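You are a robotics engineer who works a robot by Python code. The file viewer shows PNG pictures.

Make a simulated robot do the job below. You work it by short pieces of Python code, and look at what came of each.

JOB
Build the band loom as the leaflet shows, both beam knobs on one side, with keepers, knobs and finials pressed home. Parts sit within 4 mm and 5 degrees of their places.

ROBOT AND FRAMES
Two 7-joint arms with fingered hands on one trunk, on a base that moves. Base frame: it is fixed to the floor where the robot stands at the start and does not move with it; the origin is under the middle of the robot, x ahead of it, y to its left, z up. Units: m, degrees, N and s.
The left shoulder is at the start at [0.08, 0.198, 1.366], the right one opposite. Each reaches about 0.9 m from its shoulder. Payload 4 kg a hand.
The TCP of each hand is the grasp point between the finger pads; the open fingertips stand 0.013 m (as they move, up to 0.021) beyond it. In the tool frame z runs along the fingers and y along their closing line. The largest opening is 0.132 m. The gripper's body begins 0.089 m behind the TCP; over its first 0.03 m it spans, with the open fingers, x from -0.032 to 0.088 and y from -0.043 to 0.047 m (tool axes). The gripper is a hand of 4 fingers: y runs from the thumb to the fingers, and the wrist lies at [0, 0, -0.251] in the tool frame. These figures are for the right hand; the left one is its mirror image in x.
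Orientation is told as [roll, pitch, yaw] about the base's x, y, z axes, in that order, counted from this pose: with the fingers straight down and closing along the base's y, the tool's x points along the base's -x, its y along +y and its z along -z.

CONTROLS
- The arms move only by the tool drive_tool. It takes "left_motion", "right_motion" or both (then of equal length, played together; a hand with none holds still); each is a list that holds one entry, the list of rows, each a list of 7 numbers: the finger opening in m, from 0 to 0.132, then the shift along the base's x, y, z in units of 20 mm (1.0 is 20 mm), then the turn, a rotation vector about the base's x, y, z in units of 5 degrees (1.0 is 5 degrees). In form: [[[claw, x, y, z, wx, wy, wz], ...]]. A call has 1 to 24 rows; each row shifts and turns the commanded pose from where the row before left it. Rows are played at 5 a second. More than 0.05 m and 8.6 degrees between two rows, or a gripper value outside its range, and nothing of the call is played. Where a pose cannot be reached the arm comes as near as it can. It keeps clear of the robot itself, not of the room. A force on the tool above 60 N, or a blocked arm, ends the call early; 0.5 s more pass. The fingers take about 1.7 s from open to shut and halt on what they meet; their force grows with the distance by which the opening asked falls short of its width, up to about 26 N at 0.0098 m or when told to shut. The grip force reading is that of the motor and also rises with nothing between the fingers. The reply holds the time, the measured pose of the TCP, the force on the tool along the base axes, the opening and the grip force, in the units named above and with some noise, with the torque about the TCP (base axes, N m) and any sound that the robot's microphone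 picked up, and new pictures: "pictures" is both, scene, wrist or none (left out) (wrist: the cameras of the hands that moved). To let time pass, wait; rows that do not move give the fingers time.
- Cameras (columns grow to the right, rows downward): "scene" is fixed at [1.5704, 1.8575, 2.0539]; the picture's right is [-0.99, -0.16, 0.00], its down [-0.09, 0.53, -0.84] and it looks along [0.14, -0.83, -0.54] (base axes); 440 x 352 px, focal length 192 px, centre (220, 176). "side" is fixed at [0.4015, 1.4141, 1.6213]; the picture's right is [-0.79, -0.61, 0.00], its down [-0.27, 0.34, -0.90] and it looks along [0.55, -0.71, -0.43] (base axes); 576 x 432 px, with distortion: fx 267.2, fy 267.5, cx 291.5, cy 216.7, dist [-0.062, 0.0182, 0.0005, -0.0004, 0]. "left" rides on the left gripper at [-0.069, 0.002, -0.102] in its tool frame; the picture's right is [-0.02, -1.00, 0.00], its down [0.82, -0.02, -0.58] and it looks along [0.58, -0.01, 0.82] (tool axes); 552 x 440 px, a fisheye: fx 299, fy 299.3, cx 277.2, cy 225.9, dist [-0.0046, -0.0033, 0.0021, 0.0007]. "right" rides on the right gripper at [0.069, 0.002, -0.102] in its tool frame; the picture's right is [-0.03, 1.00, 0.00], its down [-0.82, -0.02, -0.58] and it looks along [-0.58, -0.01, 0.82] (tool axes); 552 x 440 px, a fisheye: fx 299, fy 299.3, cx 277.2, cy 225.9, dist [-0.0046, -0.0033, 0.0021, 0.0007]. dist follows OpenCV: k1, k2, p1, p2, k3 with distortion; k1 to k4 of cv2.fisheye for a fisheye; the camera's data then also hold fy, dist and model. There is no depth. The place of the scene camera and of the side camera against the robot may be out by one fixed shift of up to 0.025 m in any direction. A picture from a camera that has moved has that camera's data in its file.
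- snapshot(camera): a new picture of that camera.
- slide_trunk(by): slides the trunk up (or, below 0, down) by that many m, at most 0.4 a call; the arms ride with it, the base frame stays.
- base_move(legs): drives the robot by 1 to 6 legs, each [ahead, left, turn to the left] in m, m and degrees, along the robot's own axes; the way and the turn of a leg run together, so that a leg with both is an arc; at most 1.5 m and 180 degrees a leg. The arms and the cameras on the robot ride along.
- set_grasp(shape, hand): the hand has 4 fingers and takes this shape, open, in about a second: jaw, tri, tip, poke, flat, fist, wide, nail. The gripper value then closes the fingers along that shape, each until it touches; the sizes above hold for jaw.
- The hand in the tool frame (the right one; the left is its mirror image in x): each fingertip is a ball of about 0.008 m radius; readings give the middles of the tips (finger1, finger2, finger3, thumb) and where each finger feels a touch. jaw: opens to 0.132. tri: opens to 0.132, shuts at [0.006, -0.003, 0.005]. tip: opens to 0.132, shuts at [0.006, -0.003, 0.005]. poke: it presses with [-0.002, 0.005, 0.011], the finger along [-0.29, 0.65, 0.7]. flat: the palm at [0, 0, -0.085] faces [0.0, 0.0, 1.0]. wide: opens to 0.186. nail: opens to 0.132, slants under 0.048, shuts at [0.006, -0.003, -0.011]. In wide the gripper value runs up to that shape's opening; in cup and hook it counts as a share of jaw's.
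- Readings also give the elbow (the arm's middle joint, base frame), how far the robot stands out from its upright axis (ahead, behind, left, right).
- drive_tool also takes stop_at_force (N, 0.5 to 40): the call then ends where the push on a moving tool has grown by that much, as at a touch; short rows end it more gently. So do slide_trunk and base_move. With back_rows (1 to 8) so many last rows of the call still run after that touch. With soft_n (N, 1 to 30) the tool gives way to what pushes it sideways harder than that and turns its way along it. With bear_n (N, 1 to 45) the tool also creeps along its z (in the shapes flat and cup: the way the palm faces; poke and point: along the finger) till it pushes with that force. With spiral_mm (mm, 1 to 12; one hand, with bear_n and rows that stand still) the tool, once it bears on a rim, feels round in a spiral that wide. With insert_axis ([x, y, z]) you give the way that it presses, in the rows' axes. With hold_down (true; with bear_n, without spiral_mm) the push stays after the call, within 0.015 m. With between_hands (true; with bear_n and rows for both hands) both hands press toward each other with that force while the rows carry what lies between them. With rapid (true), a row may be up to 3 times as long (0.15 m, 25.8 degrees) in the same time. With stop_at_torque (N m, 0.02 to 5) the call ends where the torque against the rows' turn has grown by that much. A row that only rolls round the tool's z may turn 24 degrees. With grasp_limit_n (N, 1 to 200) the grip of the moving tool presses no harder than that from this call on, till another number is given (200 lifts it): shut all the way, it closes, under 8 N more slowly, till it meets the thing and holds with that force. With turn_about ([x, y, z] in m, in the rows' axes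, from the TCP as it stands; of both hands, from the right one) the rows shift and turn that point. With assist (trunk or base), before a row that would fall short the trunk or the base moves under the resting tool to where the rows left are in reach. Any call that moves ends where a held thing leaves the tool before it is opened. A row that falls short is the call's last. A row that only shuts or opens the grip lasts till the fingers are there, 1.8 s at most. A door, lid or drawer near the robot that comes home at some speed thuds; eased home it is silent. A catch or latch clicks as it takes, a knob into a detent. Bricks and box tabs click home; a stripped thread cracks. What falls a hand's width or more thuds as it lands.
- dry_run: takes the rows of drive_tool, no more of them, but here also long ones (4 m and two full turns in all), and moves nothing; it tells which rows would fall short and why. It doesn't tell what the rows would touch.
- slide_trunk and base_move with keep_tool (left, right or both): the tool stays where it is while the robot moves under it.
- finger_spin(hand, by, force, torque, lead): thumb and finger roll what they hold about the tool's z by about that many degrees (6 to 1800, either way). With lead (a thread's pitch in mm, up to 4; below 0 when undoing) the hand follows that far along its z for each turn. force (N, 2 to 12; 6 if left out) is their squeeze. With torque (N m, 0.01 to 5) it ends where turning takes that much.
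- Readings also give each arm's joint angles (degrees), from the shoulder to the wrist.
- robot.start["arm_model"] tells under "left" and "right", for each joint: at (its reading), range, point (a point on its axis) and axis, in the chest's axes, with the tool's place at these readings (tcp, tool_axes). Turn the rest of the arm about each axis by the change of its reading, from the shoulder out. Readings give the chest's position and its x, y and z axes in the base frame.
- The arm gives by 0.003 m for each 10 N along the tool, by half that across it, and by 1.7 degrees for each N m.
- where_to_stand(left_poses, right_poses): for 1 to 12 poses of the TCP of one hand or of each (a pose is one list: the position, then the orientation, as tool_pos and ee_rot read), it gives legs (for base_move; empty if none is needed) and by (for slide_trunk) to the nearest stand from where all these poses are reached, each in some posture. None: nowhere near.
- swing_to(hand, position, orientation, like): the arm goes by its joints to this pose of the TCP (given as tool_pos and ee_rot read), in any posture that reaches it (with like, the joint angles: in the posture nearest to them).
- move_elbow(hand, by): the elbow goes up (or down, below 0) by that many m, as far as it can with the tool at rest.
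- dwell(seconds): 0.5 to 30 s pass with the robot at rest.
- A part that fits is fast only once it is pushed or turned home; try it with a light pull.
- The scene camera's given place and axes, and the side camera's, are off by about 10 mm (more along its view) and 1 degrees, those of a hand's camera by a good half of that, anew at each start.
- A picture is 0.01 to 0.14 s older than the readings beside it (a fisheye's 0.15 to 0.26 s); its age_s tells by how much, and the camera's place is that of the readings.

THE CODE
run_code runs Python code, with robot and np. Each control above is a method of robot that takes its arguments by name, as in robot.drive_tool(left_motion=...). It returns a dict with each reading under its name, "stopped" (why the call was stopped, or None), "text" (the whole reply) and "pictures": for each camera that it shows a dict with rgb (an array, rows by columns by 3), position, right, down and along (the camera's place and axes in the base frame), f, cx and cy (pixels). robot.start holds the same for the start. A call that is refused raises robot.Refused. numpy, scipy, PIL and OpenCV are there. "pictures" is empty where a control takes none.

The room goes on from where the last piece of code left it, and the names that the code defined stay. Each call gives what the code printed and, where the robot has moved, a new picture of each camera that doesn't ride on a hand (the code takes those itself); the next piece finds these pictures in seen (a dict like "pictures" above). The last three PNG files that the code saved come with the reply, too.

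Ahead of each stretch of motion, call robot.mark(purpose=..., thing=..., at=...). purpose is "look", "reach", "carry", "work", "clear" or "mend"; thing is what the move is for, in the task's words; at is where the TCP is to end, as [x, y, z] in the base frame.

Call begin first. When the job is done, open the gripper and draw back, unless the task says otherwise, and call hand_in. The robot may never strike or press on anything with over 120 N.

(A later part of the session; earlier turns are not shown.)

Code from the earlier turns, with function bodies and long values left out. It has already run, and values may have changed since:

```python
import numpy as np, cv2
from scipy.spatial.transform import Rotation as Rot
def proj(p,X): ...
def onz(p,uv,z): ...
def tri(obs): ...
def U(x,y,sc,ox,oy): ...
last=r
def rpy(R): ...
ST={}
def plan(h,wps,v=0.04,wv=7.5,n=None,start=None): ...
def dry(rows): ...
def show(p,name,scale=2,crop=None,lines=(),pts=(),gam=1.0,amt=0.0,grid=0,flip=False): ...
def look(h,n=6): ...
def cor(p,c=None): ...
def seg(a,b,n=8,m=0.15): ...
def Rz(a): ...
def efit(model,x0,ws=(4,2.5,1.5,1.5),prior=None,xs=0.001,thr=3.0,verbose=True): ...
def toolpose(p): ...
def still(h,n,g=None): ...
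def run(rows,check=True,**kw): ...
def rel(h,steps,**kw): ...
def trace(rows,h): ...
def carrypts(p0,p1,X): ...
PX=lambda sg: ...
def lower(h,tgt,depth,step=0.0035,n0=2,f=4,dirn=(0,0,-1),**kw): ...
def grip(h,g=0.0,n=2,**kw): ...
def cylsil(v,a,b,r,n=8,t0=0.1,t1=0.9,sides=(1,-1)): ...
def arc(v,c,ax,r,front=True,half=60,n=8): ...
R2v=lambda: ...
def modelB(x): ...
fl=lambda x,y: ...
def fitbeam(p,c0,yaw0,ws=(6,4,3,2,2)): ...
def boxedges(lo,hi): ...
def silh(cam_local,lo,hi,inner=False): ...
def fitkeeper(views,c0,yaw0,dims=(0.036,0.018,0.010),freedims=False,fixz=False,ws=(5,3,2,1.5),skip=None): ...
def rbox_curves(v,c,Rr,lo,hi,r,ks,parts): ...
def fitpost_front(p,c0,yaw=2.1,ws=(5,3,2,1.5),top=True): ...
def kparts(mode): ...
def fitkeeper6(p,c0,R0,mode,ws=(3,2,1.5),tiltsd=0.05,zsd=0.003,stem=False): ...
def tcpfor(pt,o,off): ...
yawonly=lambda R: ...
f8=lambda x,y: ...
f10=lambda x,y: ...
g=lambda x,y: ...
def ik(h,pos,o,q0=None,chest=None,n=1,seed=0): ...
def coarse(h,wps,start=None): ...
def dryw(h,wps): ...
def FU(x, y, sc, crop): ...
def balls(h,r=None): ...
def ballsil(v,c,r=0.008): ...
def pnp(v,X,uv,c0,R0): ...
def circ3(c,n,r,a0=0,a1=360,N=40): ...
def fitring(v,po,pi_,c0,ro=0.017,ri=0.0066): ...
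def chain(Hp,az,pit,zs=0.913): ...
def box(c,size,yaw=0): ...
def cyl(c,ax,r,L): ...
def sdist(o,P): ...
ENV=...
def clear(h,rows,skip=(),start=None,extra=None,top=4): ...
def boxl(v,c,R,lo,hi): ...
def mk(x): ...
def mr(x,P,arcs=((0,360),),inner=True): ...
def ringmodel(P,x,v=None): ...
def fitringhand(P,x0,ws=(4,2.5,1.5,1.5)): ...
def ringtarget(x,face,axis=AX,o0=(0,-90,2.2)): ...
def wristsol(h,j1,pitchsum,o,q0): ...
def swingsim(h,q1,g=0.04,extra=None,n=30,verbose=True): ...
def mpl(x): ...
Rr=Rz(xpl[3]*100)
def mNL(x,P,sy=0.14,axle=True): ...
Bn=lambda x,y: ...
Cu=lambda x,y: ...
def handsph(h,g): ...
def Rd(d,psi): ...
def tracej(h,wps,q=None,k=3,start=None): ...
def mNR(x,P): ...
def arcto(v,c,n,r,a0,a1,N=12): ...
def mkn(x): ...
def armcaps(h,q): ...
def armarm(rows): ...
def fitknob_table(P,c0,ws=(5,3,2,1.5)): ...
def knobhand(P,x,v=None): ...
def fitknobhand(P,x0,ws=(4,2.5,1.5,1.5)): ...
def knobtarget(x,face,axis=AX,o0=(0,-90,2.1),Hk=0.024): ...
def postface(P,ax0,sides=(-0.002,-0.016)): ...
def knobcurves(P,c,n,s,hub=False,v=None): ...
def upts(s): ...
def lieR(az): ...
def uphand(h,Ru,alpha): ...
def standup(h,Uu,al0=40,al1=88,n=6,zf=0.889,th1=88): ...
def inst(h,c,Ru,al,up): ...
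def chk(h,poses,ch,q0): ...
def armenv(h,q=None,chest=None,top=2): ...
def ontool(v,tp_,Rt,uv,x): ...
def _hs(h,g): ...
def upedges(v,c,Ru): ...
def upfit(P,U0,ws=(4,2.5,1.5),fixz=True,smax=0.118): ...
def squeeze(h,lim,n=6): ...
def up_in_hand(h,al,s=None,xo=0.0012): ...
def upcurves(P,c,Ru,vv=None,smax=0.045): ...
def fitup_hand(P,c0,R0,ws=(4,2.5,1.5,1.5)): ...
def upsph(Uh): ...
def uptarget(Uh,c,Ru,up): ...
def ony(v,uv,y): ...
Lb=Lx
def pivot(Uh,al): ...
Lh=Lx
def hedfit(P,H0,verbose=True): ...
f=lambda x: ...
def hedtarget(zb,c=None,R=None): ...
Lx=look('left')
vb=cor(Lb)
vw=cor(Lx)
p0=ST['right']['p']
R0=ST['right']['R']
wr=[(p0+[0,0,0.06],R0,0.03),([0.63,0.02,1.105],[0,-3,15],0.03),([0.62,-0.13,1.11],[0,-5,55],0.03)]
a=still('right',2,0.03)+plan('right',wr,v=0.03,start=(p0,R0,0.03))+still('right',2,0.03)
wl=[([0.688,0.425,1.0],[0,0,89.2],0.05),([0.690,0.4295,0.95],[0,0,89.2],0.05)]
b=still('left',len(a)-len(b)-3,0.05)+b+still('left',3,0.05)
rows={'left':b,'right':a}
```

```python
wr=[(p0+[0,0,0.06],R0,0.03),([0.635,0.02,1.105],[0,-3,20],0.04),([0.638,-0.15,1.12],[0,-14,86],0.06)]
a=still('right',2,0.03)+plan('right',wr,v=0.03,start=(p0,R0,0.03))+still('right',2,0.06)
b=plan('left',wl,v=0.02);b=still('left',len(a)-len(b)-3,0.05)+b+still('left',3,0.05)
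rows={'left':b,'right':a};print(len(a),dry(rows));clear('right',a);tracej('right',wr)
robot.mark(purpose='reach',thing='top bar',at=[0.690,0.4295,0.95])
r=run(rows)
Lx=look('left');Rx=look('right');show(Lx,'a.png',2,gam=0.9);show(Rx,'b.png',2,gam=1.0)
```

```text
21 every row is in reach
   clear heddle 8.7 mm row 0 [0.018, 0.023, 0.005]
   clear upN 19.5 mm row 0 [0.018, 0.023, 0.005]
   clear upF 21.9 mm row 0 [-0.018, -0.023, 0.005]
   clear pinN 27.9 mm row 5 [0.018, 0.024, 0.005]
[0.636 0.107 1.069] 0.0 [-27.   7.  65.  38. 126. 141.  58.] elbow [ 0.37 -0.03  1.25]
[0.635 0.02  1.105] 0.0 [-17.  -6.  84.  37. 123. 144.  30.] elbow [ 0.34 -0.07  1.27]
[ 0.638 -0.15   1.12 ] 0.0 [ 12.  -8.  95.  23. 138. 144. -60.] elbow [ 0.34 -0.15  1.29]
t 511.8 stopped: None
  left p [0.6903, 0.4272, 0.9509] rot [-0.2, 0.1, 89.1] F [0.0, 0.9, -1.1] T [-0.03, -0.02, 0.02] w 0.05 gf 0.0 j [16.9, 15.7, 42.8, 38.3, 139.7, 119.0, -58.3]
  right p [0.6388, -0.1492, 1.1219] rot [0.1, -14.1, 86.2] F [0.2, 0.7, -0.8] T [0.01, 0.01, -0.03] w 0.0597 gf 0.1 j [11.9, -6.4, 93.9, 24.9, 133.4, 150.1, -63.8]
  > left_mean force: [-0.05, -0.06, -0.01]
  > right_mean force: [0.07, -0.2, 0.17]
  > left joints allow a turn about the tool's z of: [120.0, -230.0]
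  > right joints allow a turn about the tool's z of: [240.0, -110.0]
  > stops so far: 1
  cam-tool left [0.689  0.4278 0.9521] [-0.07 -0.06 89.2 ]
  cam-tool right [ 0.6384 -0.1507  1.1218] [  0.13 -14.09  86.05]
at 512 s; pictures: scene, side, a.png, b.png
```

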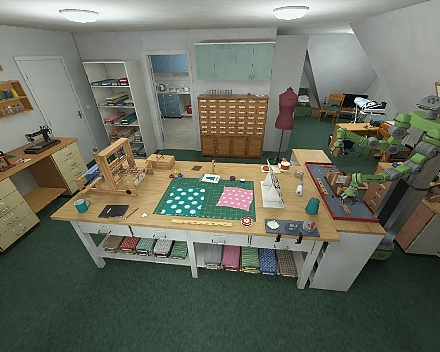

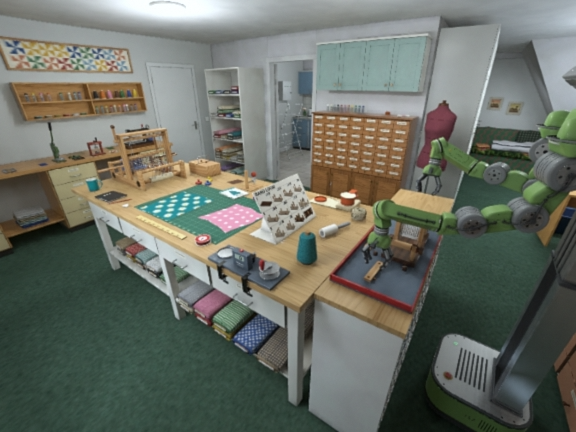

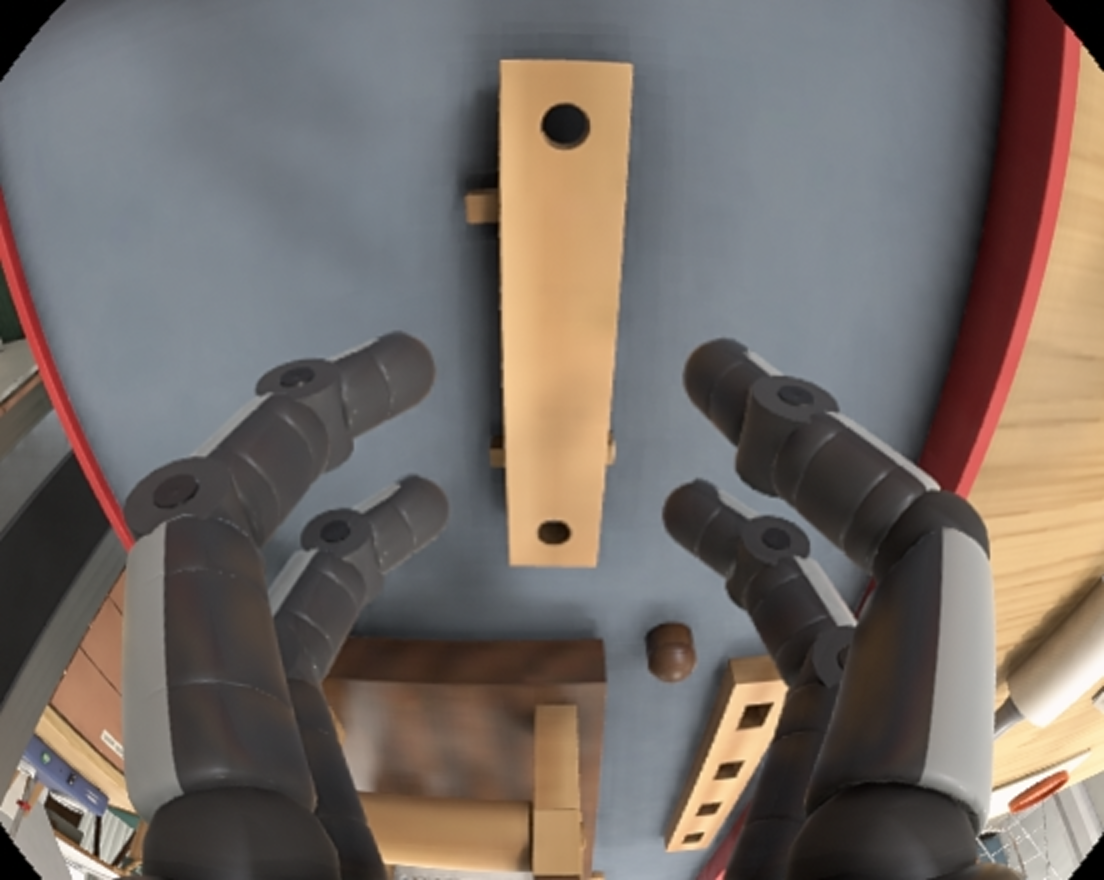

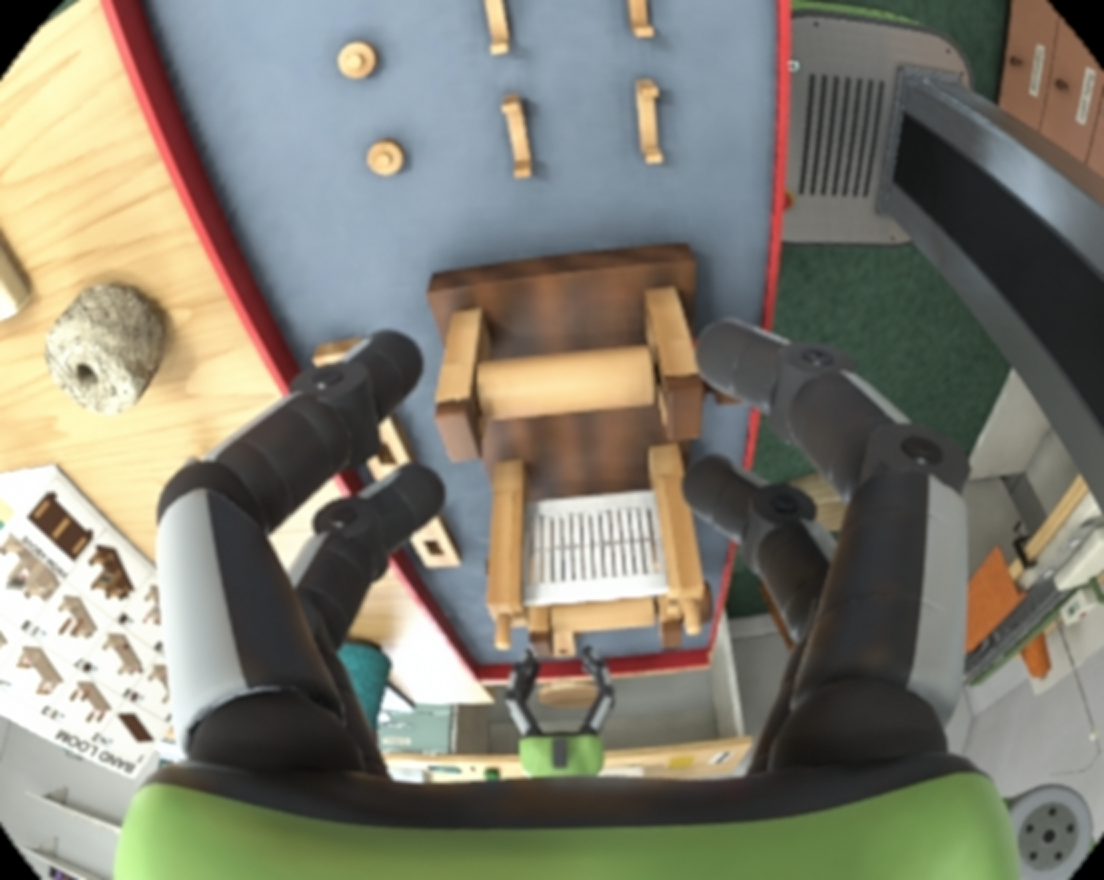

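```python
Lbar=Lx
def barcurves(P,c,Ru,d,vv=None,parts=None):
    vv=vv or cor(P);L_,W_,S_,r_=d;f=lambda l:l@Ru.T+c
    ls=[seg([s*0.04,a*W_/2,0],[s*(L_/2-.002),a*W_/2,0],8,0) for s in(-1,1) for a in(-1,1)]+[seg([s*L_/2,-0.012,0],[s*L_/2,0.012,0],8,0) for s in(-1,1)]+[circ3(np.array([s*S_/2,0,0]),[0,0,1],r_,N=17)[:-1] for s in(-1,1)]
    return [(P,proj(vv,f(l))) for l in ls]
def m(x,ps=(Lbar,Lb)):
    o=[]
    for k,P in enumerate(ps): o+=barcurves(P,x[:3]+(0 if k==0 else np.r_[x[8:10],0]),Rz(x[3]*100),x[4:8])
    return o
x=efit(m,[0.690,0.4295,0.909,0.892,0.154,0.030,0.122,0.0055,0,0],ws=(4,2.5,1.5,1.5),prior=lambda x:x[8:10]/0.001*0.5);print(x.round(4),(efit.sd*1000).round(2))
BD=x[4:8];Bc=x[:3];By=x[3]*100
show(Lx,'a.png',3,crop=(200,10,360,300),gam=0.9,lines=[l for p_,l in m(x) if p_ is Lbar])
```

```text
n 162 of 160 med res 0.13 rms 0.21
[0.6895 0.4287 0.9075 0.8922 0.1558 0.03   0.1238 0.0055 0.0006 0.0009] [0.05 0.23 0.48 0.43 0.46 0.14 0.41 0.07 0.12 0.24]
at 512 s; pictures: a.png
```

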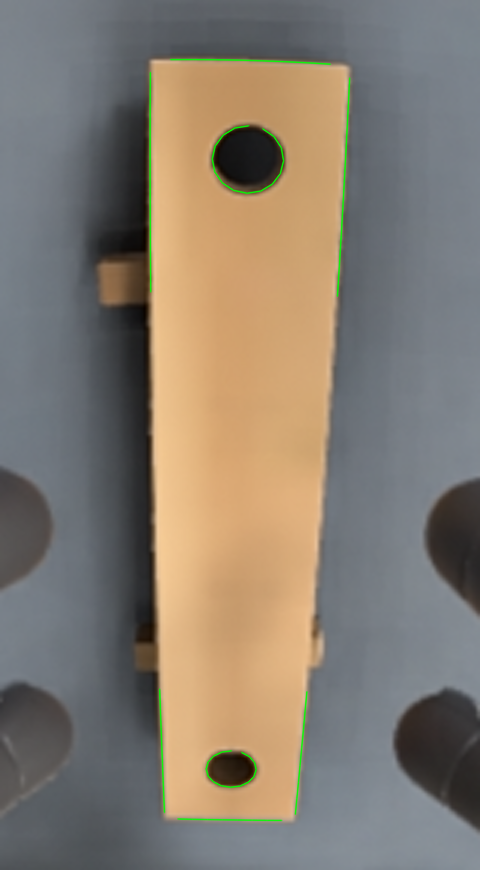

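```python
tg=Bc+[0,0,-0.007+0.0047]
robot.mark(purpose='reach',thing='top bar',at=tg.tolist())
rows=plan('left',[(tg+[0,0,0.02],[0,0,By],0.045),(tg+[0,0,0.001],[0,0,By],0.044)],v=0.015)+still('left',2,0.044)
clear('left',rows);r=run({'left':rows})
Lx=look('left')
x2=efit(lambda x:barcurves(Lx,x[:3],Rz(x[3]*100),BD),np.r_[Bc,By/100]);print(x2.round(4));print((balls('left')-x2[:3])@Rz(x2[3]*100))
show(Lx,'a.png',2,gam=0.9,lines=[l for _,l in barcurves(Lx,x2[:3],Rz(x2[3]*100),BD)])
```

```text
clear floor 4.7 mm row 4 [-0.018, -0.03, 0.005]
   clear bar 5.7 mm row 4 [-0.018, -0.03, 0.005]
   clear rimfar 76.3 mm row 4 [-0.018, -0.056, -0.041]
   clear fin1 86.3 mm row 4 [0.018, 0.052, -0.032]
t 514.0 stopped: None
  left p [0.6889, 0.4287, 0.9035] rot [-0.2, 0.1, 89.1] F [0.0, 0.0, -0.6] T [-0.03, 0.0, -0.02] w 0.0442 gf 0.0 j [17.1, 18.8, 34.5, 37.2, 144.8, 109.5, -53.4]
  > left_mean force: [0.29, -0.19, 0.01]
  > right_mean force: [0.0, -0.09, -0.18]
  > left joints allow a turn about the tool's z of: [120.0, -230.0]
  > stops so far: 1
  cam-tool left [0.6886 0.4298 0.9044] [-0.24 -0.07 89.22]
n 80 of 80 med res 0.14 rms 0.33
[0.689  0.4294 0.9085 0.8923]
[[ 0.0185  0.0301 -0.0093]
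 [-0.0176  0.0309 -0.0087]
 [-0.0176 -0.0293 -0.0092]
 [ 0.0194 -0.0301 -0.0109]]
at 514 s; pictures: scene, side, a.png
```

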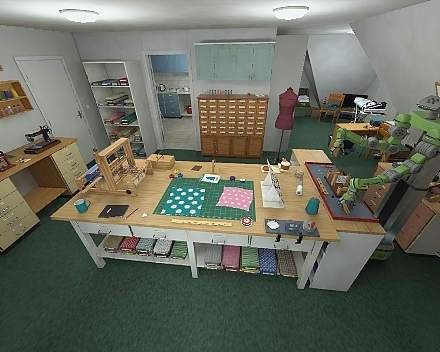

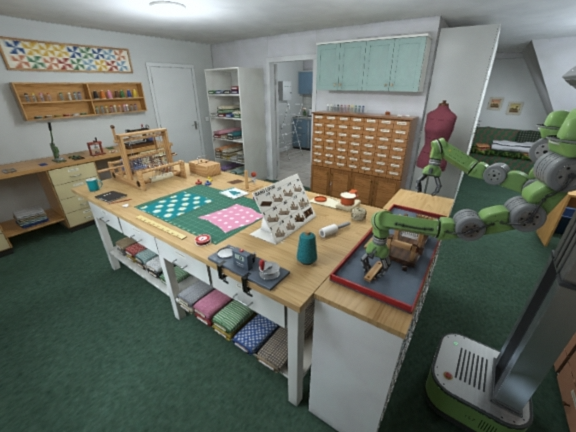

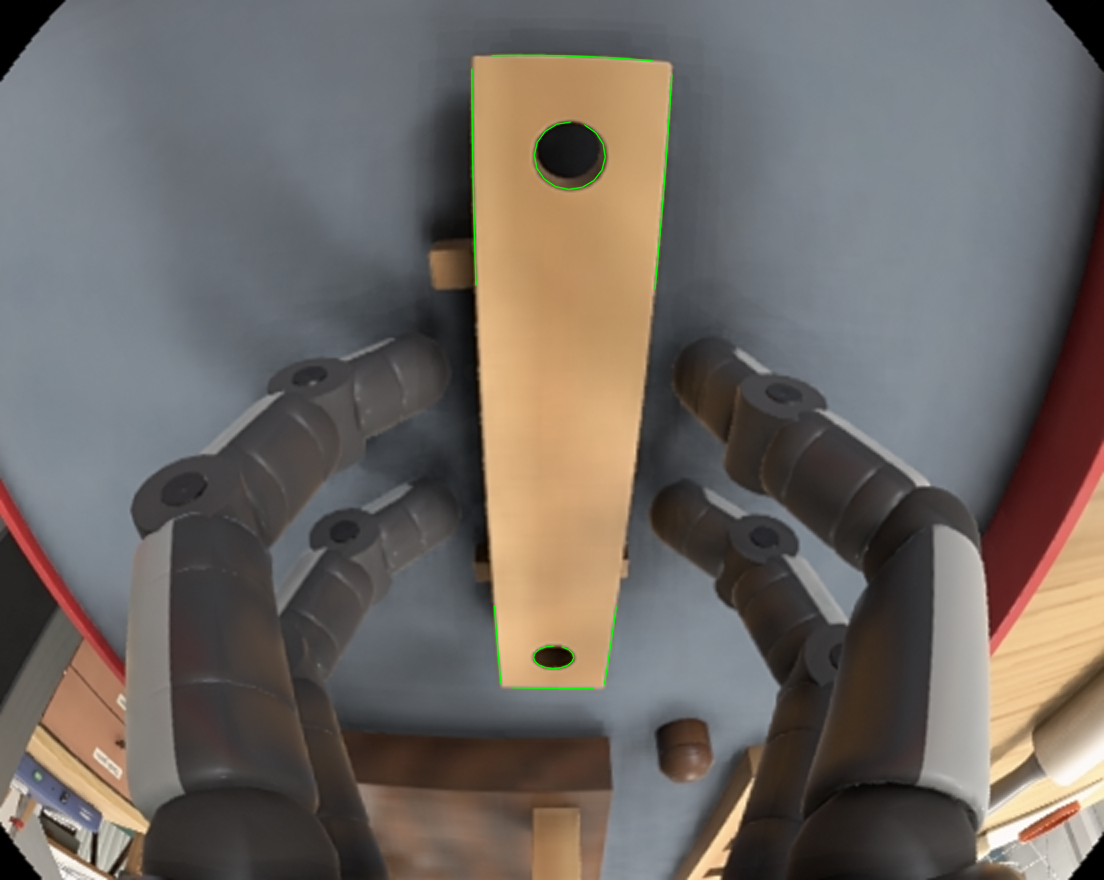

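```python
v=cor(Lh);Rb_=Rz(By)
show(Lh,'a.png',10,crop=(0,60,80,130),gam=0.8,lines=boxl(v,Bc,Rb_,[-BD[0]/2,-.015,-0.012],[BD[0]/2,.015,0]))
show(Lh,'b.png',10,crop=(0,60,80,130),gam=0.8,amt=0.5)
```

```text
at 514 s; pictures: a.png, b.png
```

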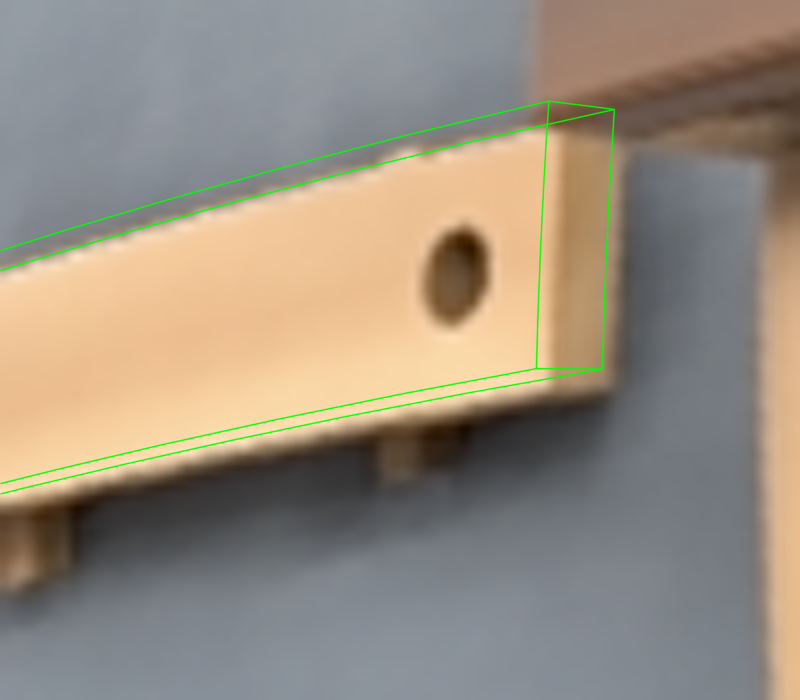

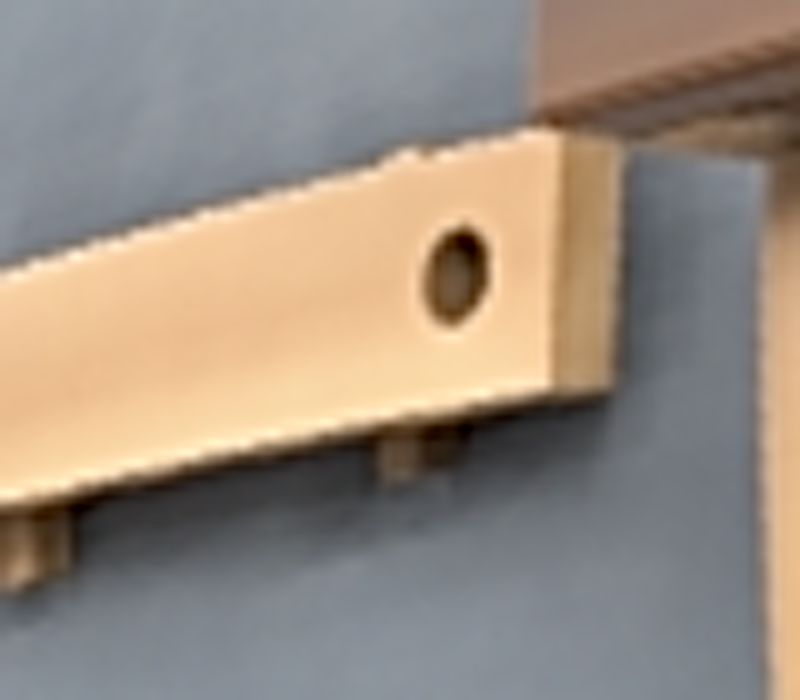

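```python
r=rel('left',[(0,0,0.0022,None,0.038)]+[(0,0,0,None,0.0)]*7,grasp_limit_n=12);print(r['left_fingertips'])
Lx=look('left')
def barfit(P,B0):
    vv=cor(P);tp_,Rt=toolpose(P);c0,R0=B0
    def g(x): return x[:3],Rot.from_rotvec(x[3:6]).as_matrix()@R0
    def m(x): c,Ru=g(x);return barcurves(P,tp_+Rt@c,Rt@Ru,BD,vv)
    x=efit(m,np.r_[c0,0,0,0],ws=(4,2.5,1.5,1.5),prior=lambda x:np.r_[(x[:3]-c0)/0.003,x[3:6]/0.03]*0.5);c,Ru=g(x)
    print('bar top in tool',c.round(4),'base rpy',Rot.from_matrix(Rt@Ru).as_euler('ZYX',degrees=True)[::-1].round(2),'holes',[(tp_+Rt@(c+Ru@[s*BD[2]/2,0,0])).round(4) for s in(-1,1)],(efit.sd[:3]*1000).round(2),np.degrees(efit.sd[3:]).round(2));return (c,Ru),m(x)
tp_,Rt=toolpose(Lx);BL,ls=barfit(Lx,(Rt.T@(x2[:3]-tp_),Rt.T@Rz(x2[3]*100)))
show(Lx,'a.png',2,gam=0.9,lines=[l for _,l in ls])
```

```text
t 516.4 stopped: None
  left p [0.6898, 0.4288, 0.9051] rot [-0.2, 0.1, 89.1] F [-0.1, 0.7, 0.7] T [-0.01, -0.01, 0.04] w 0.0265 gf 12.0 j [17.1, 18.6, 34.9, 37.3, 144.5, 110.1, -53.7]
  > left_mean force: [0.19, -0.12, 0.41]
  > left_touch: [[-0.0177, 0.0166, 0.0041], [0.0181, 0.0152, 0.0043], [0.0179, -0.0151, 0.0044], [-0.0188, -0.0141, 0.0056]]
  > right_mean force: [-0.08, -0.22, 0.02]
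  > left joints allow a turn about the tool's z of: [120.0, -230.0]
  > stops so far: 1
  cam-tool left [0.6895 0.4297 0.9086] [-0.14  0.05 89.21]
[[-0.0183, 0.0206, 0.0041], [0.0178, 0.0206, 0.0056], [0.0179, -0.0205, 0.0046], [-0.0189, -0.0198, 0.0048]]
n 86 of 80 med res 0.09 rms 0.34
bar top in tool [ 0.0006  0.0005 -0.0003] base rpy [ 0.41  0.14 89.53] holes [array([0.6885, 0.3671, 0.909 ]), array([0.6895, 0.491 , 0.9087])] [0.05 0.05 0.17] [0.74 0.14 0.04]
at 516 s; pictures: scene, side, a.png
```

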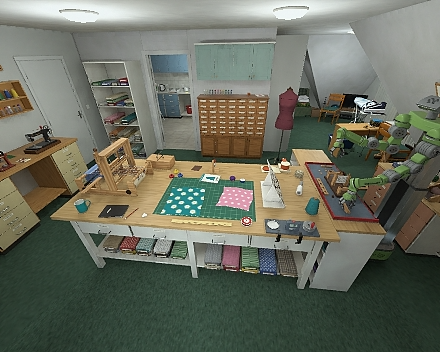

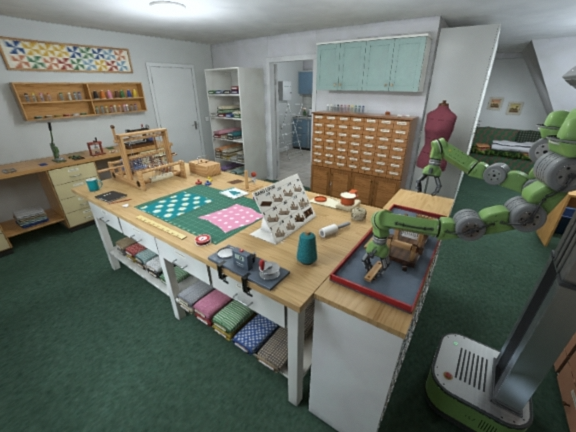

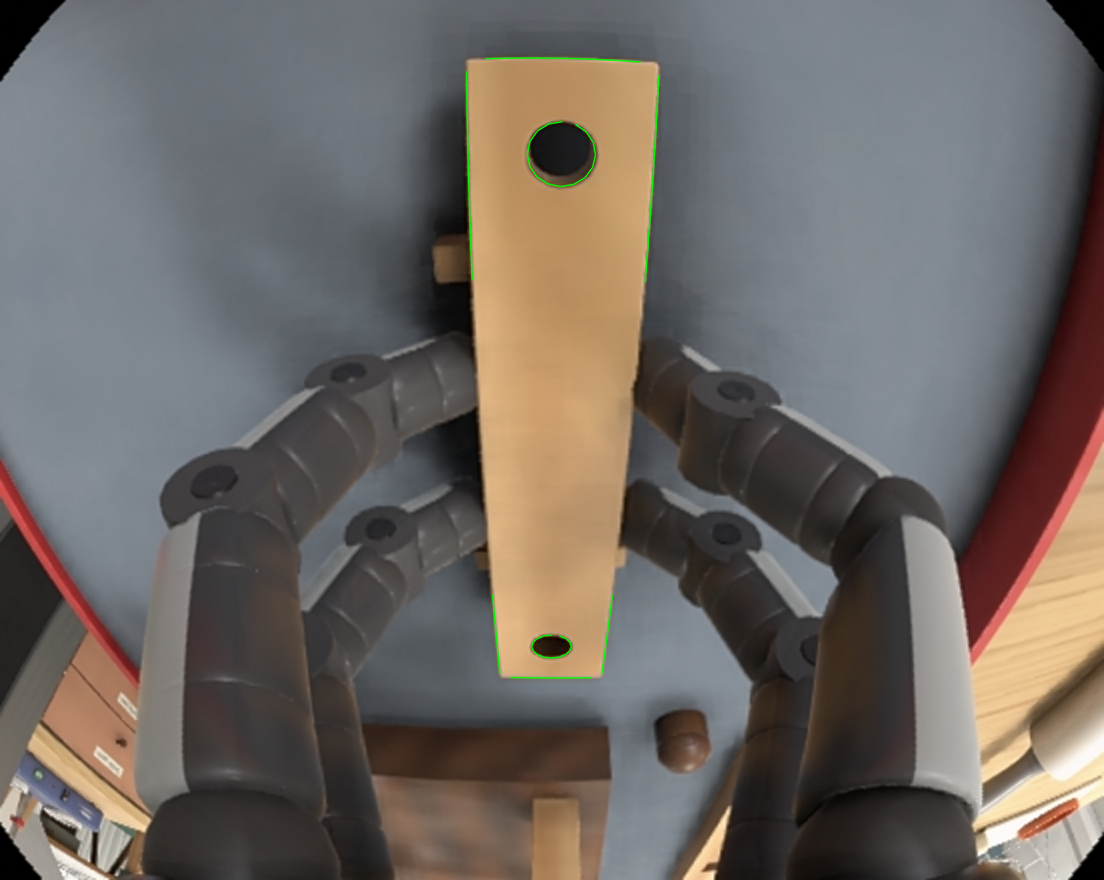

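```python
ENV.pop('bar',None)
Pc=np.array([0.6365,0.1085])
def bartarget(zb,c=Pc,R=None):
    Rt=(Rr if R is None else R)@BL[1].T;return np.array([c[0],c[1],zb+0.012])-Rt@BL[0],Rt
T4=bartarget(1.070);print(T4[0],rpy(T4[1]))
bs=np.array([[*(BL[0]+BL[1]@[x,y,-0.006]),0.006] for x in np.linspace(-0.072,0.072,13) for y in(-0.009,0,0.009)])
p0=ST['left']['p'].copy()
wl=[(p0+[0,0,0.02],None,0.0),([0.68,0.40,1.02],[0,0,68],0.0),([0.65,0.26,1.085],[0,0,22],0.0),(T4[0]+[0,0.035,0.005],T4[1],0.0),(T4[0],T4[1],0.0)]
rows=[[0,0,0,0.3,0,0,0],[0,0,0,0.5,0,0,0]]+plan('left',wl[1:],v=0.024,wv=6.5,start=(p0+[0,0,0.016],ST['left']['R'],0.0))+still('left',3,0.0)
print(len(rows),dry({'left':rows}));clear('left',rows,extra=bs,top=5);armarm({'left':rows});tracej('left',wl[1:])
```

```text
[0.6371 0.1081 1.0817] [-0.5453 -0.0914  1.794 ]
26 every row is in reach
   clear pinF 9.5 mm row 22 [-0.059, 0.001, 0.006]
   clear pinN 9.5 mm row 22 [0.061, 0.0, 0.006]
   clear floor 10.0 mm row 0 [-0.018, 0.008, 0.005]
   clear upF 34.0 mm row 22 [-0.059, -0.008, 0.006]
   clear upN 34.0 mm row 22 [0.061, -0.009, 0.006]
arm-arm mm [292, 288, 284, 279, 274, 271, 271, 271, 248, 211, 174, 160, 160]
[0.68 0.4  1.02] 0.0 [ 14.   9.  60.  35. 132. 132. -85.] elbow [0.38 0.32 1.23]
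[0.65  0.26  1.085] 0.0 [  -2.   -5.   87.   28.  124.  142. -122.] elbow [0.35 0.27 1.27]
[0.637 0.143 1.087] 0.0 [ -16.   -3.   87.   26.  126.  141. -126.] elbow [0.35 0.23 1.27]
[0.637 0.108 1.082] 0.0 [ -21.    0.   83.   26.  127.  140. -121.] elbow [0.35 0.21 1.27]
at 516 s; pictures: scene, side
```

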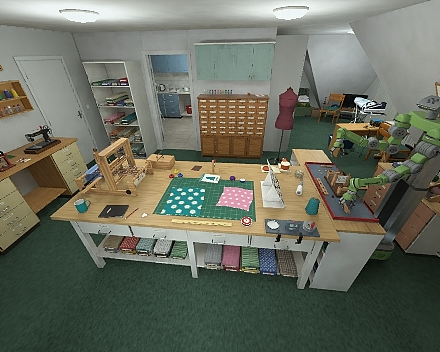

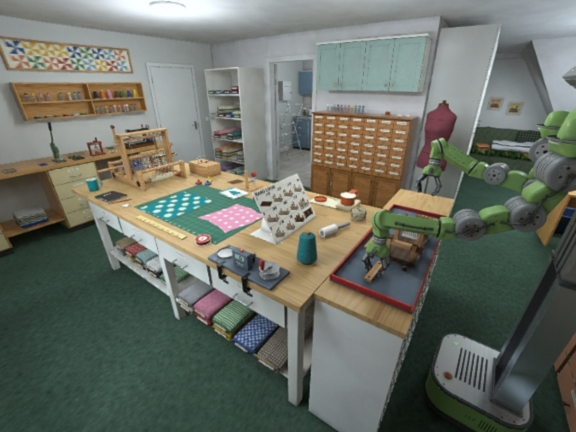

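```python
robot.mark(purpose='carry',thing='top bar',at=T4[0].tolist())
r=rel('left',[(0,0,0.005),(0,0,0.009),(0,0,0.012),(0,0,0.012),(0,0,0.008),(0,0,0)])
Lx=look('left');BL,ls=barfit(Lx,BL)
```

```text
t 518.1 stopped: stopped in row 6 (left hand): the held thing left the tool; the commanded pose is now the measured one
  left p [0.6888, 0.4273, 0.9499] rot [-0.2, 0.1, 89.1] F [0.0, -0.2, 0.1] T [-0.01, 0.02, 0.01] w 0.0051 gf 0.0 j [17.0, 15.8, 42.4, 38.8, 139.7, 119.2, -58.5]
  > left joints allow a turn about the tool's z of: [120.0, -230.0]
  > stops so far: 1
  > stopped in row 6 (left hand): the held thing left the tool; the commanded pose is now the measured one
  cam-tool left [0.6893 0.4278 0.9514] [-0.21  0.05 89.21]
n 30 of 80 med res 0.2 rms 0.52
bar top in tool [0.0014 0.0013 0.0004] base rpy [ 1.52  2.27 88.87] holes [array([0.6868, 0.3646, 0.9534]), array([0.6892, 0.4883, 0.9485])] [0.15 0.13 0.46] [0.95 0.34 0.15]
at 518 s; pictures: scene, side
```

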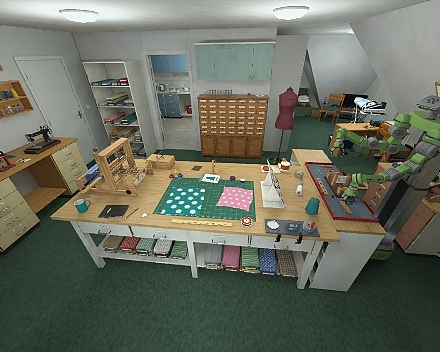

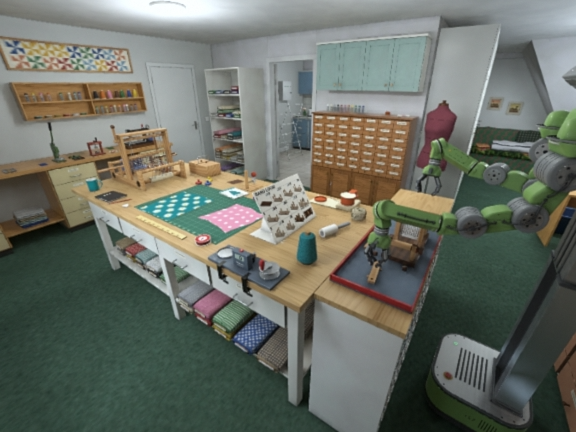

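```python
Lx=look('left');show(Lx,'a.png',2,gam=0.9);print(last['left_fingertips'])
```

```text
[[-0.0179, 0.0119, 0.0062], [0.0174, 0.0108, 0.0043], [0.0182, -0.01, 0.0044], [-0.0195, -0.0117, 0.0052]]
at 518 s; pictures: a.png
```

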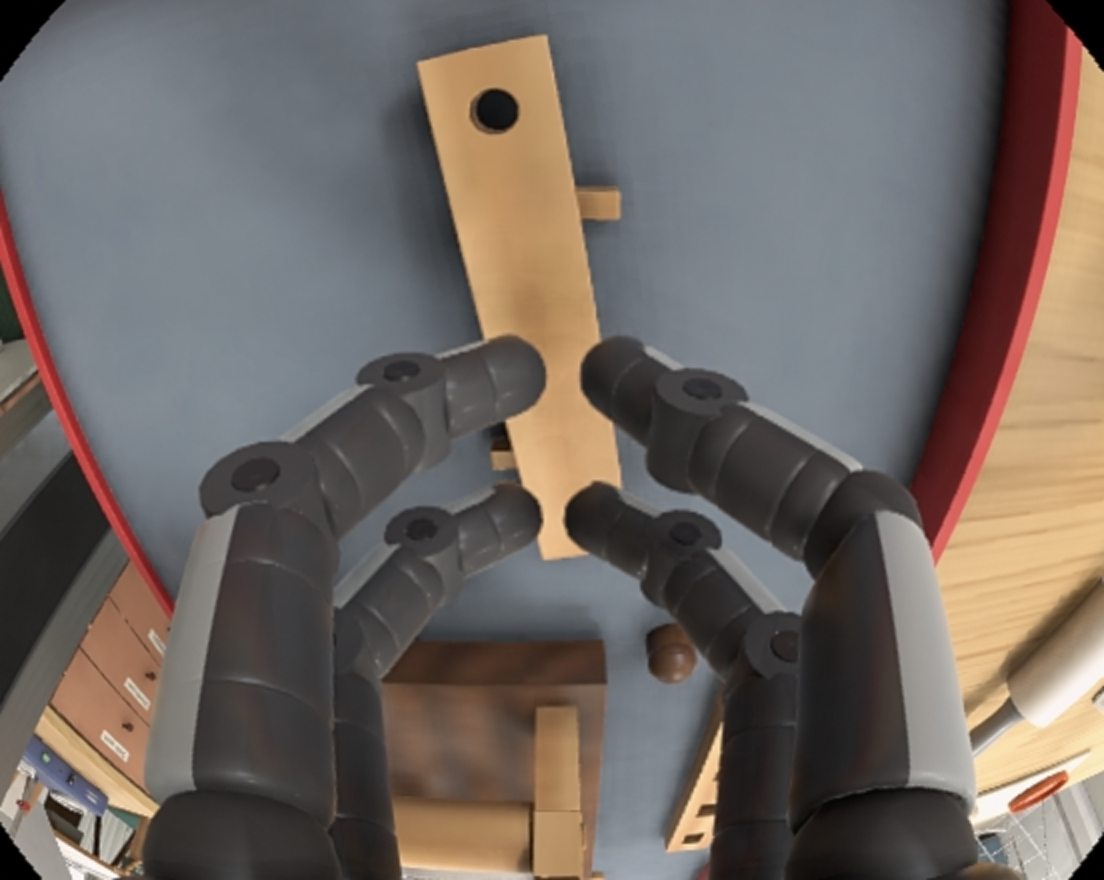

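```python
v=cor(Lx);tp_,Rt=toolpose(Lx)
X_=np.array([[BD[0]/2,.015,0],[BD[0]/2,-.015,0],[BD[2]/2,0,0],[-BD[0]/2,.015,0]])
uv=np.array([U(x,y,2,0,0) for x,y in((417,63),(547,35),(494,110),(544,560))])
print([onz(v,u,0.908)[0].round(4) for u in uv])
a_=onz(v,uv[0],0.908)[0];b_=onz(v,uv[3],0.908)[0];yw=np.degrees(np.arctan2(*(a_-b_)[1::-1]));c0=(a_+b_)/2-Rz(yw)@[0,.015,0];print(c0,yw)
def bc2(P,c,Ru):
    vv=cor(P);L_,W_,S_,r_=BD;f=lambda l:l@Ru.T+c
    ls=[seg([0.015,a*W_/2,0],[L_/2-.002,a*W_/2,0],12,0) for a in(-1,1)]+[seg([L_/2,-0.012,0],[L_/2,0.012,0],8,0),seg([-L_/2,0.003,0],[-L_/2,0.013,0],5,0),seg([-0.037,W_/2,0],[-0.026,W_/2,0],4,0),seg([-0.04,-W_/2,0],[-0.03,-W_/2,0],4,0),circ3(np.array([S_/2,0,0]),[0,0,1],r_,N=17)[:-1]]
    return [(P,proj(vv,f(l))) for l in ls]
g=lambda x:(x[:3],Rot.from_rotvec(x[3:]).as_matrix()@Rz(yw))
x=efit(lambda x:bc2(Lx,*g(x)),np.r_[c0,0,0,0]);Bc,Rb_=g(x);print(Bc.round(4),Rot.from_matrix(Rb_).as_euler('ZYX',degrees=True)[::-1].round(2),efit.sd)
show(Lx,'a.png',3,crop=(190,5,350,300),gam=0.9,lines=[l for _,l in bc2(Lx,Bc,Rb_)])
```

```text
[array([0.6574, 0.5069, 0.908 ]), array([0.6866, 0.5123, 0.908 ]), array([0.6747, 0.4945, 0.908 ]), array([0.686 , 0.3548, 0.908 ])]
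[0.6864 0.4336 0.908 ] 100.64772331990193
n 61 of 61 med res 0.12 rms 0.19
[0.686  0.4334 0.9074] [ -0.73  -0.11 100.56] [0.0001 0.0001 0.0006 0.0105 0.0424 0.0014]
at 518 s; pictures: a.png
```

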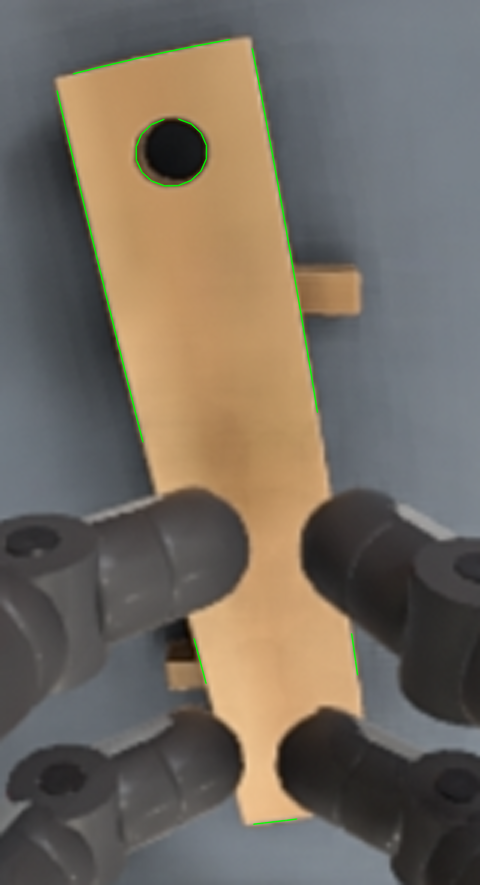

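```python
By=100.56;Rb_=Rz(By);Bc=np.array([0.686,0.4334,0.9076])
ENV['bar']=box(Bc-[0,0,0.006],[0.156,0.030,0.012],By);ENV['bat1']=box([0.687,0.468,0.892],[0.038,0.007,0.007]);ENV['bat2']=box([0.688,0.390,0.892],[0.038,0.007,0.007])
tg=Bc+Rb_@[-0.003,0,0]+[0,0,-0.009+0.0047]
robot.mark(purpose='mend',thing='top bar',at=tg.tolist())
rows=plan('left',[(tg+[0,0,0.035],[0,0,By-2],0.044),(tg+[0,0,0.015],[0,0,By],0.044),(tg,[0,0,By],0.042)],v=0.010)+still('left',3,0.042)
clear('left',rows,top=5);print(np.array(rows)[:,[0,3]].round(3).tolist())
```

```text
clear floor 1.8 mm row 7 [-0.018, -0.029, 0.005]
   clear bat1 4.0 mm row 7 [-0.018, -0.029, 0.005]
   clear bar 5.2 mm row 7 [-0.018, -0.029, 0.005]
   clear bat2 7.4 mm row 7 [0.018, 0.029, 0.005]
   clear rimfar 77.5 mm row 7 [0.018, -0.055, -0.041]
[[0.01, -0.096], [0.023, -0.177], [0.038, -0.258], [0.044, -0.344], [0.044, -0.465], [0.044, -0.431], [0.043, -0.358], [0.042, -0.274], [0.042, 0.0], [0.042, 0.0], [0.042, 0.0]]
at 518 s; pictures: none, as the robot has not moved
```

```python
r=run({'left':rows},stop_at_force=4)
Lx=look('left')
x2=efit(lambda x:barcurves(Lx,x[:3],Rz(x[3]*100),BD),np.r_[Bc,By/100]);print(x2.round(4));print((balls('left')-x2[:3])@Rz(x2[3]*100))
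show(Lx,'a.png',2,gam=0.9,lines=[l for _,l in barcurves(Lx,x2[:3],Rz(x2[3]*100),BD)])
```

```text
t 521.0 stopped: None
  left p [0.6847, 0.4292, 0.9014] rot [0.0, -0.1, 100.4] F [0.5, -0.7, -0.1] T [0.01, 0.02, -0.02] w 0.0416 gf 0.0 j [17.3, 18.6, 33.1, 38.9, 144.4, 110.3, -42.9]
  > left_mean force: [-0.05, -0.13, 0.24]
  > right_mean force: [-0.01, -0.01, 0.07]
  > left joints allow a turn about the tool's z of: [130.0, -220.0]
  > stops so far: 1
  cam-tool left [0.6855 0.4311 0.9035] [  0.04   0.01 100.22]
n 80 of 80 med res 0.18 rms 0.36
[0.685  0.4345 0.9078 1.0046]
[[ 0.0147  0.0293 -0.0094]
 [-0.0216  0.0288 -0.0094]
 [-0.0219 -0.029  -0.0091]
 [ 0.015  -0.0289 -0.0089]]
at 521 s; pictures: scene, side, a.png
```

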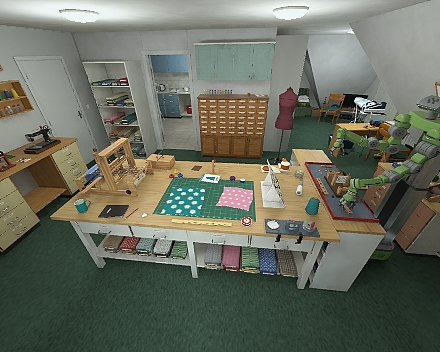

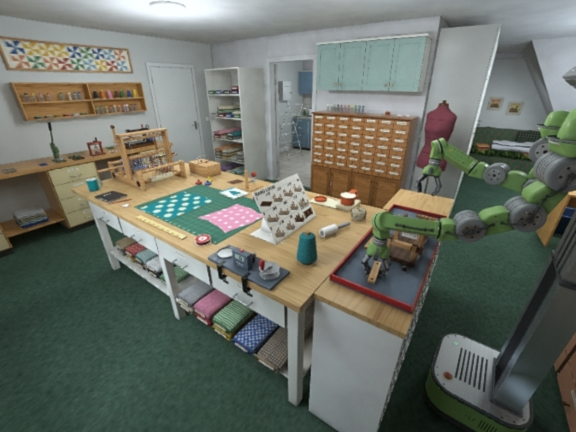

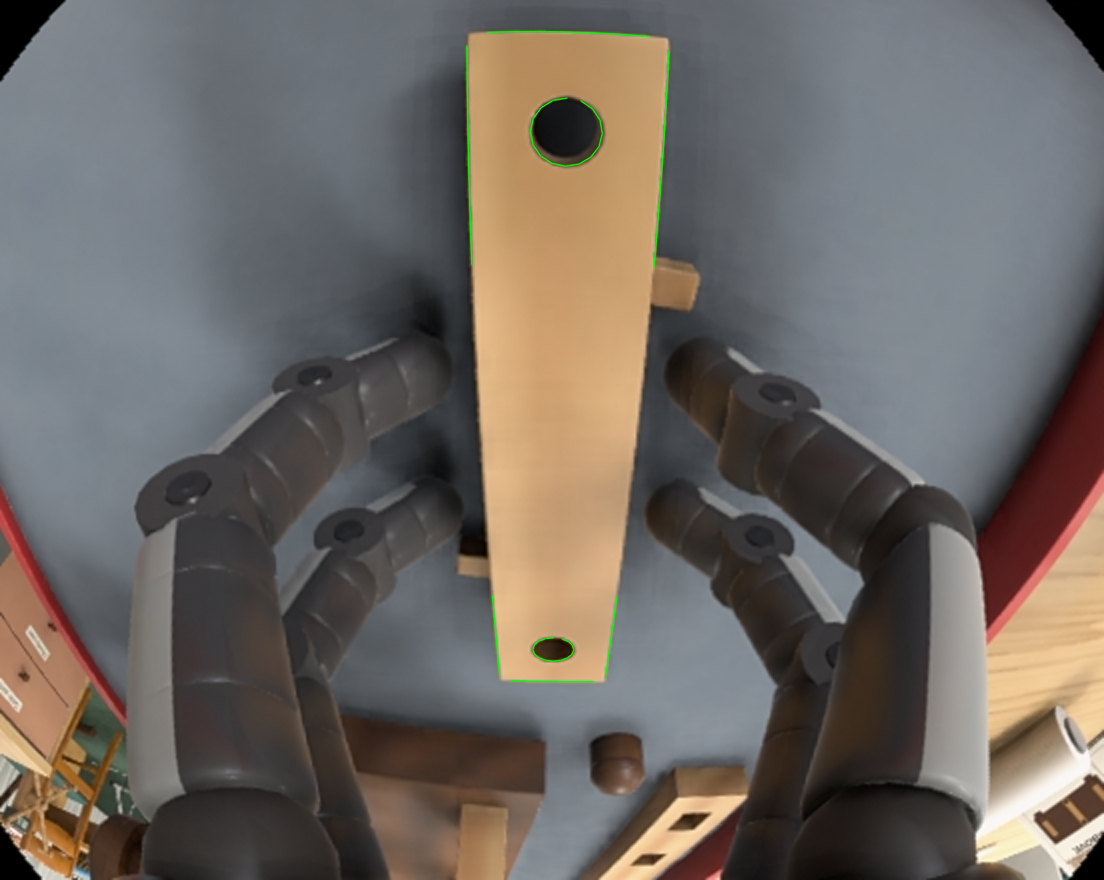

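```python
r=squeeze('left',8,n=3)
Lx=look('left');tp_,Rt=toolpose(Lx);BL,ls=barfit(Lx,(Rt.T@(x2[:3]-tp_),Rt.T@Rz(x2[3]*100)))
```

```text
t 522.8 stopped: None
  left p [0.6848, 0.4292, 0.9013] rot [0.0, -0.1, 100.4] F [-0.4, 0.2, 1.3] T [0.02, -0.01, -0.02] w 0.025 gf 7.9 j [17.3, 18.6, 33.1, 38.9, 144.4, 110.3, -42.9]
  > left_mean force: [0.07, -0.06, 0.15]
  > left_touch: [[-0.018, 0.0164, 0.0053], [0.0185, 0.0149, 0.0053], [0.0179, -0.0152, 0.005], [-0.0187, -0.0137, 0.0048]]
  > right_mean force: [-0.01, 0.15, 0.16]
  > left joints allow a turn about the tool's z of: [130.0, -220.0]
  > stops so far: 1
  cam-tool left [0.6856 0.4312 0.9034] [  0.05   0.   100.21]
[[-0.0179, 0.022, 0.0047], [0.0182, 0.0211, 0.0053], [0.0189, -0.0197, 0.0053], [-0.0183, -0.0197, 0.0052]] [[-0.018, 0.0164, 0.0053], [0.0185, 0.0149, 0.0053], [0.0179, -0.0152, 0.005], [-0.0187, -0.0137, 0.0048]]
n 86 of 80 med res 0.12 rms 0.32
bar top in tool [-0.0033  0.0007 -0.0045] base rpy [ -0.35  -0.07 100.9 ] holes [array([0.696 , 0.3735, 0.9078]), array([0.6726, 0.4952, 0.908 ])] [0.06 0.05 0.15] [0.74 0.13 0.04]
at 523 s; pictures: scene, side
```

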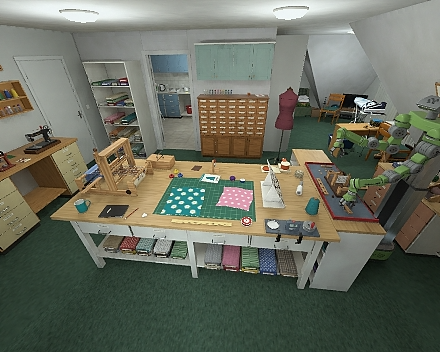

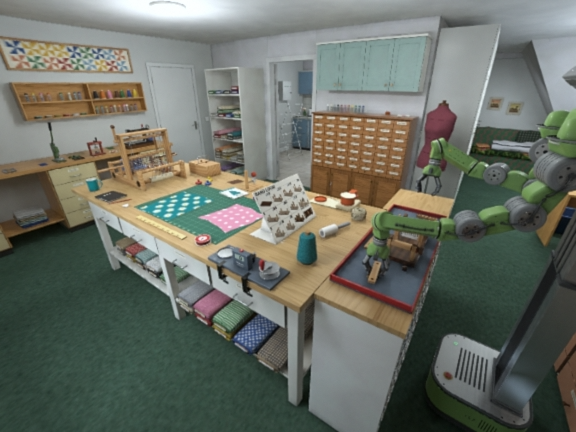

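```python
robot.mark(purpose='carry',thing='top bar',at=T4[0].tolist())
r=rel('left',[(0,0,0.003),(0,0,0.005),(0,0,0.006),(0,0,0.006),(0,0,0),(0,0,0),(0,0,0)])
for k in range(2):
    Lx=look('left');BL,ls=barfit(Lx,BL)
print(r['left_fingertips'])
```

```text
t 524.2 stopped: None
  left p [0.6853, 0.4292, 0.9222] rot [0.0, -0.1, 100.3] F [-0.5, -0.5, -0.8] T [-0.05, 0.01, 0.02] w 0.025 gf 8.1 j [17.4, 17.0, 36.7, 40.0, 142.1, 114.7, -45.3]
  > left_mean force: [-0.16, -0.11, -0.28]
  > left_touch: [[-0.0181, 0.0158, 0.0048], [0.0181, 0.0152, 0.0046], [0.018, -0.0148, 0.0044], [-0.0184, -0.0143, 0.0047]]
  > right_mean force: [-0.34, 0.0, -0.26]
  > left joints allow a turn about the tool's z of: [130.0, -220.0]
  > stops so far: 1
  cam-tool left [0.6858 0.4315 0.9229] [  0.01  -0.04 100.35]
n 86 of 80 med res 0.13 rms 0.37
bar top in tool [-0.0033  0.0007 -0.0044] base rpy [ -0.83  -0.04 101.04] holes [array([0.6964, 0.3739, 0.9272]), array([0.6726, 0.4955, 0.9273])] [0.06 0.05 0.15] [0.76 0.13 0.04]
n 86 of 80 med res 0.14 rms 0.37
bar top in tool [-0.0033  0.0007 -0.0044] base rpy [ -0.91  -0.04 101.04] holes [array([0.6964, 0.3739, 0.9272]), array([0.6726, 0.4955, 0.9273])] [0.06 0.05 0.15] [0.75 0.13 0.04]
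[[-0.0179, 0.022, 0.0047], [0.0182, 0.0211, 0.0053], [0.0189, -0.0197, 0.0053], [-0.0183, -0.0197, 0.0052]]
at 524 s; pictures: scene, side
```

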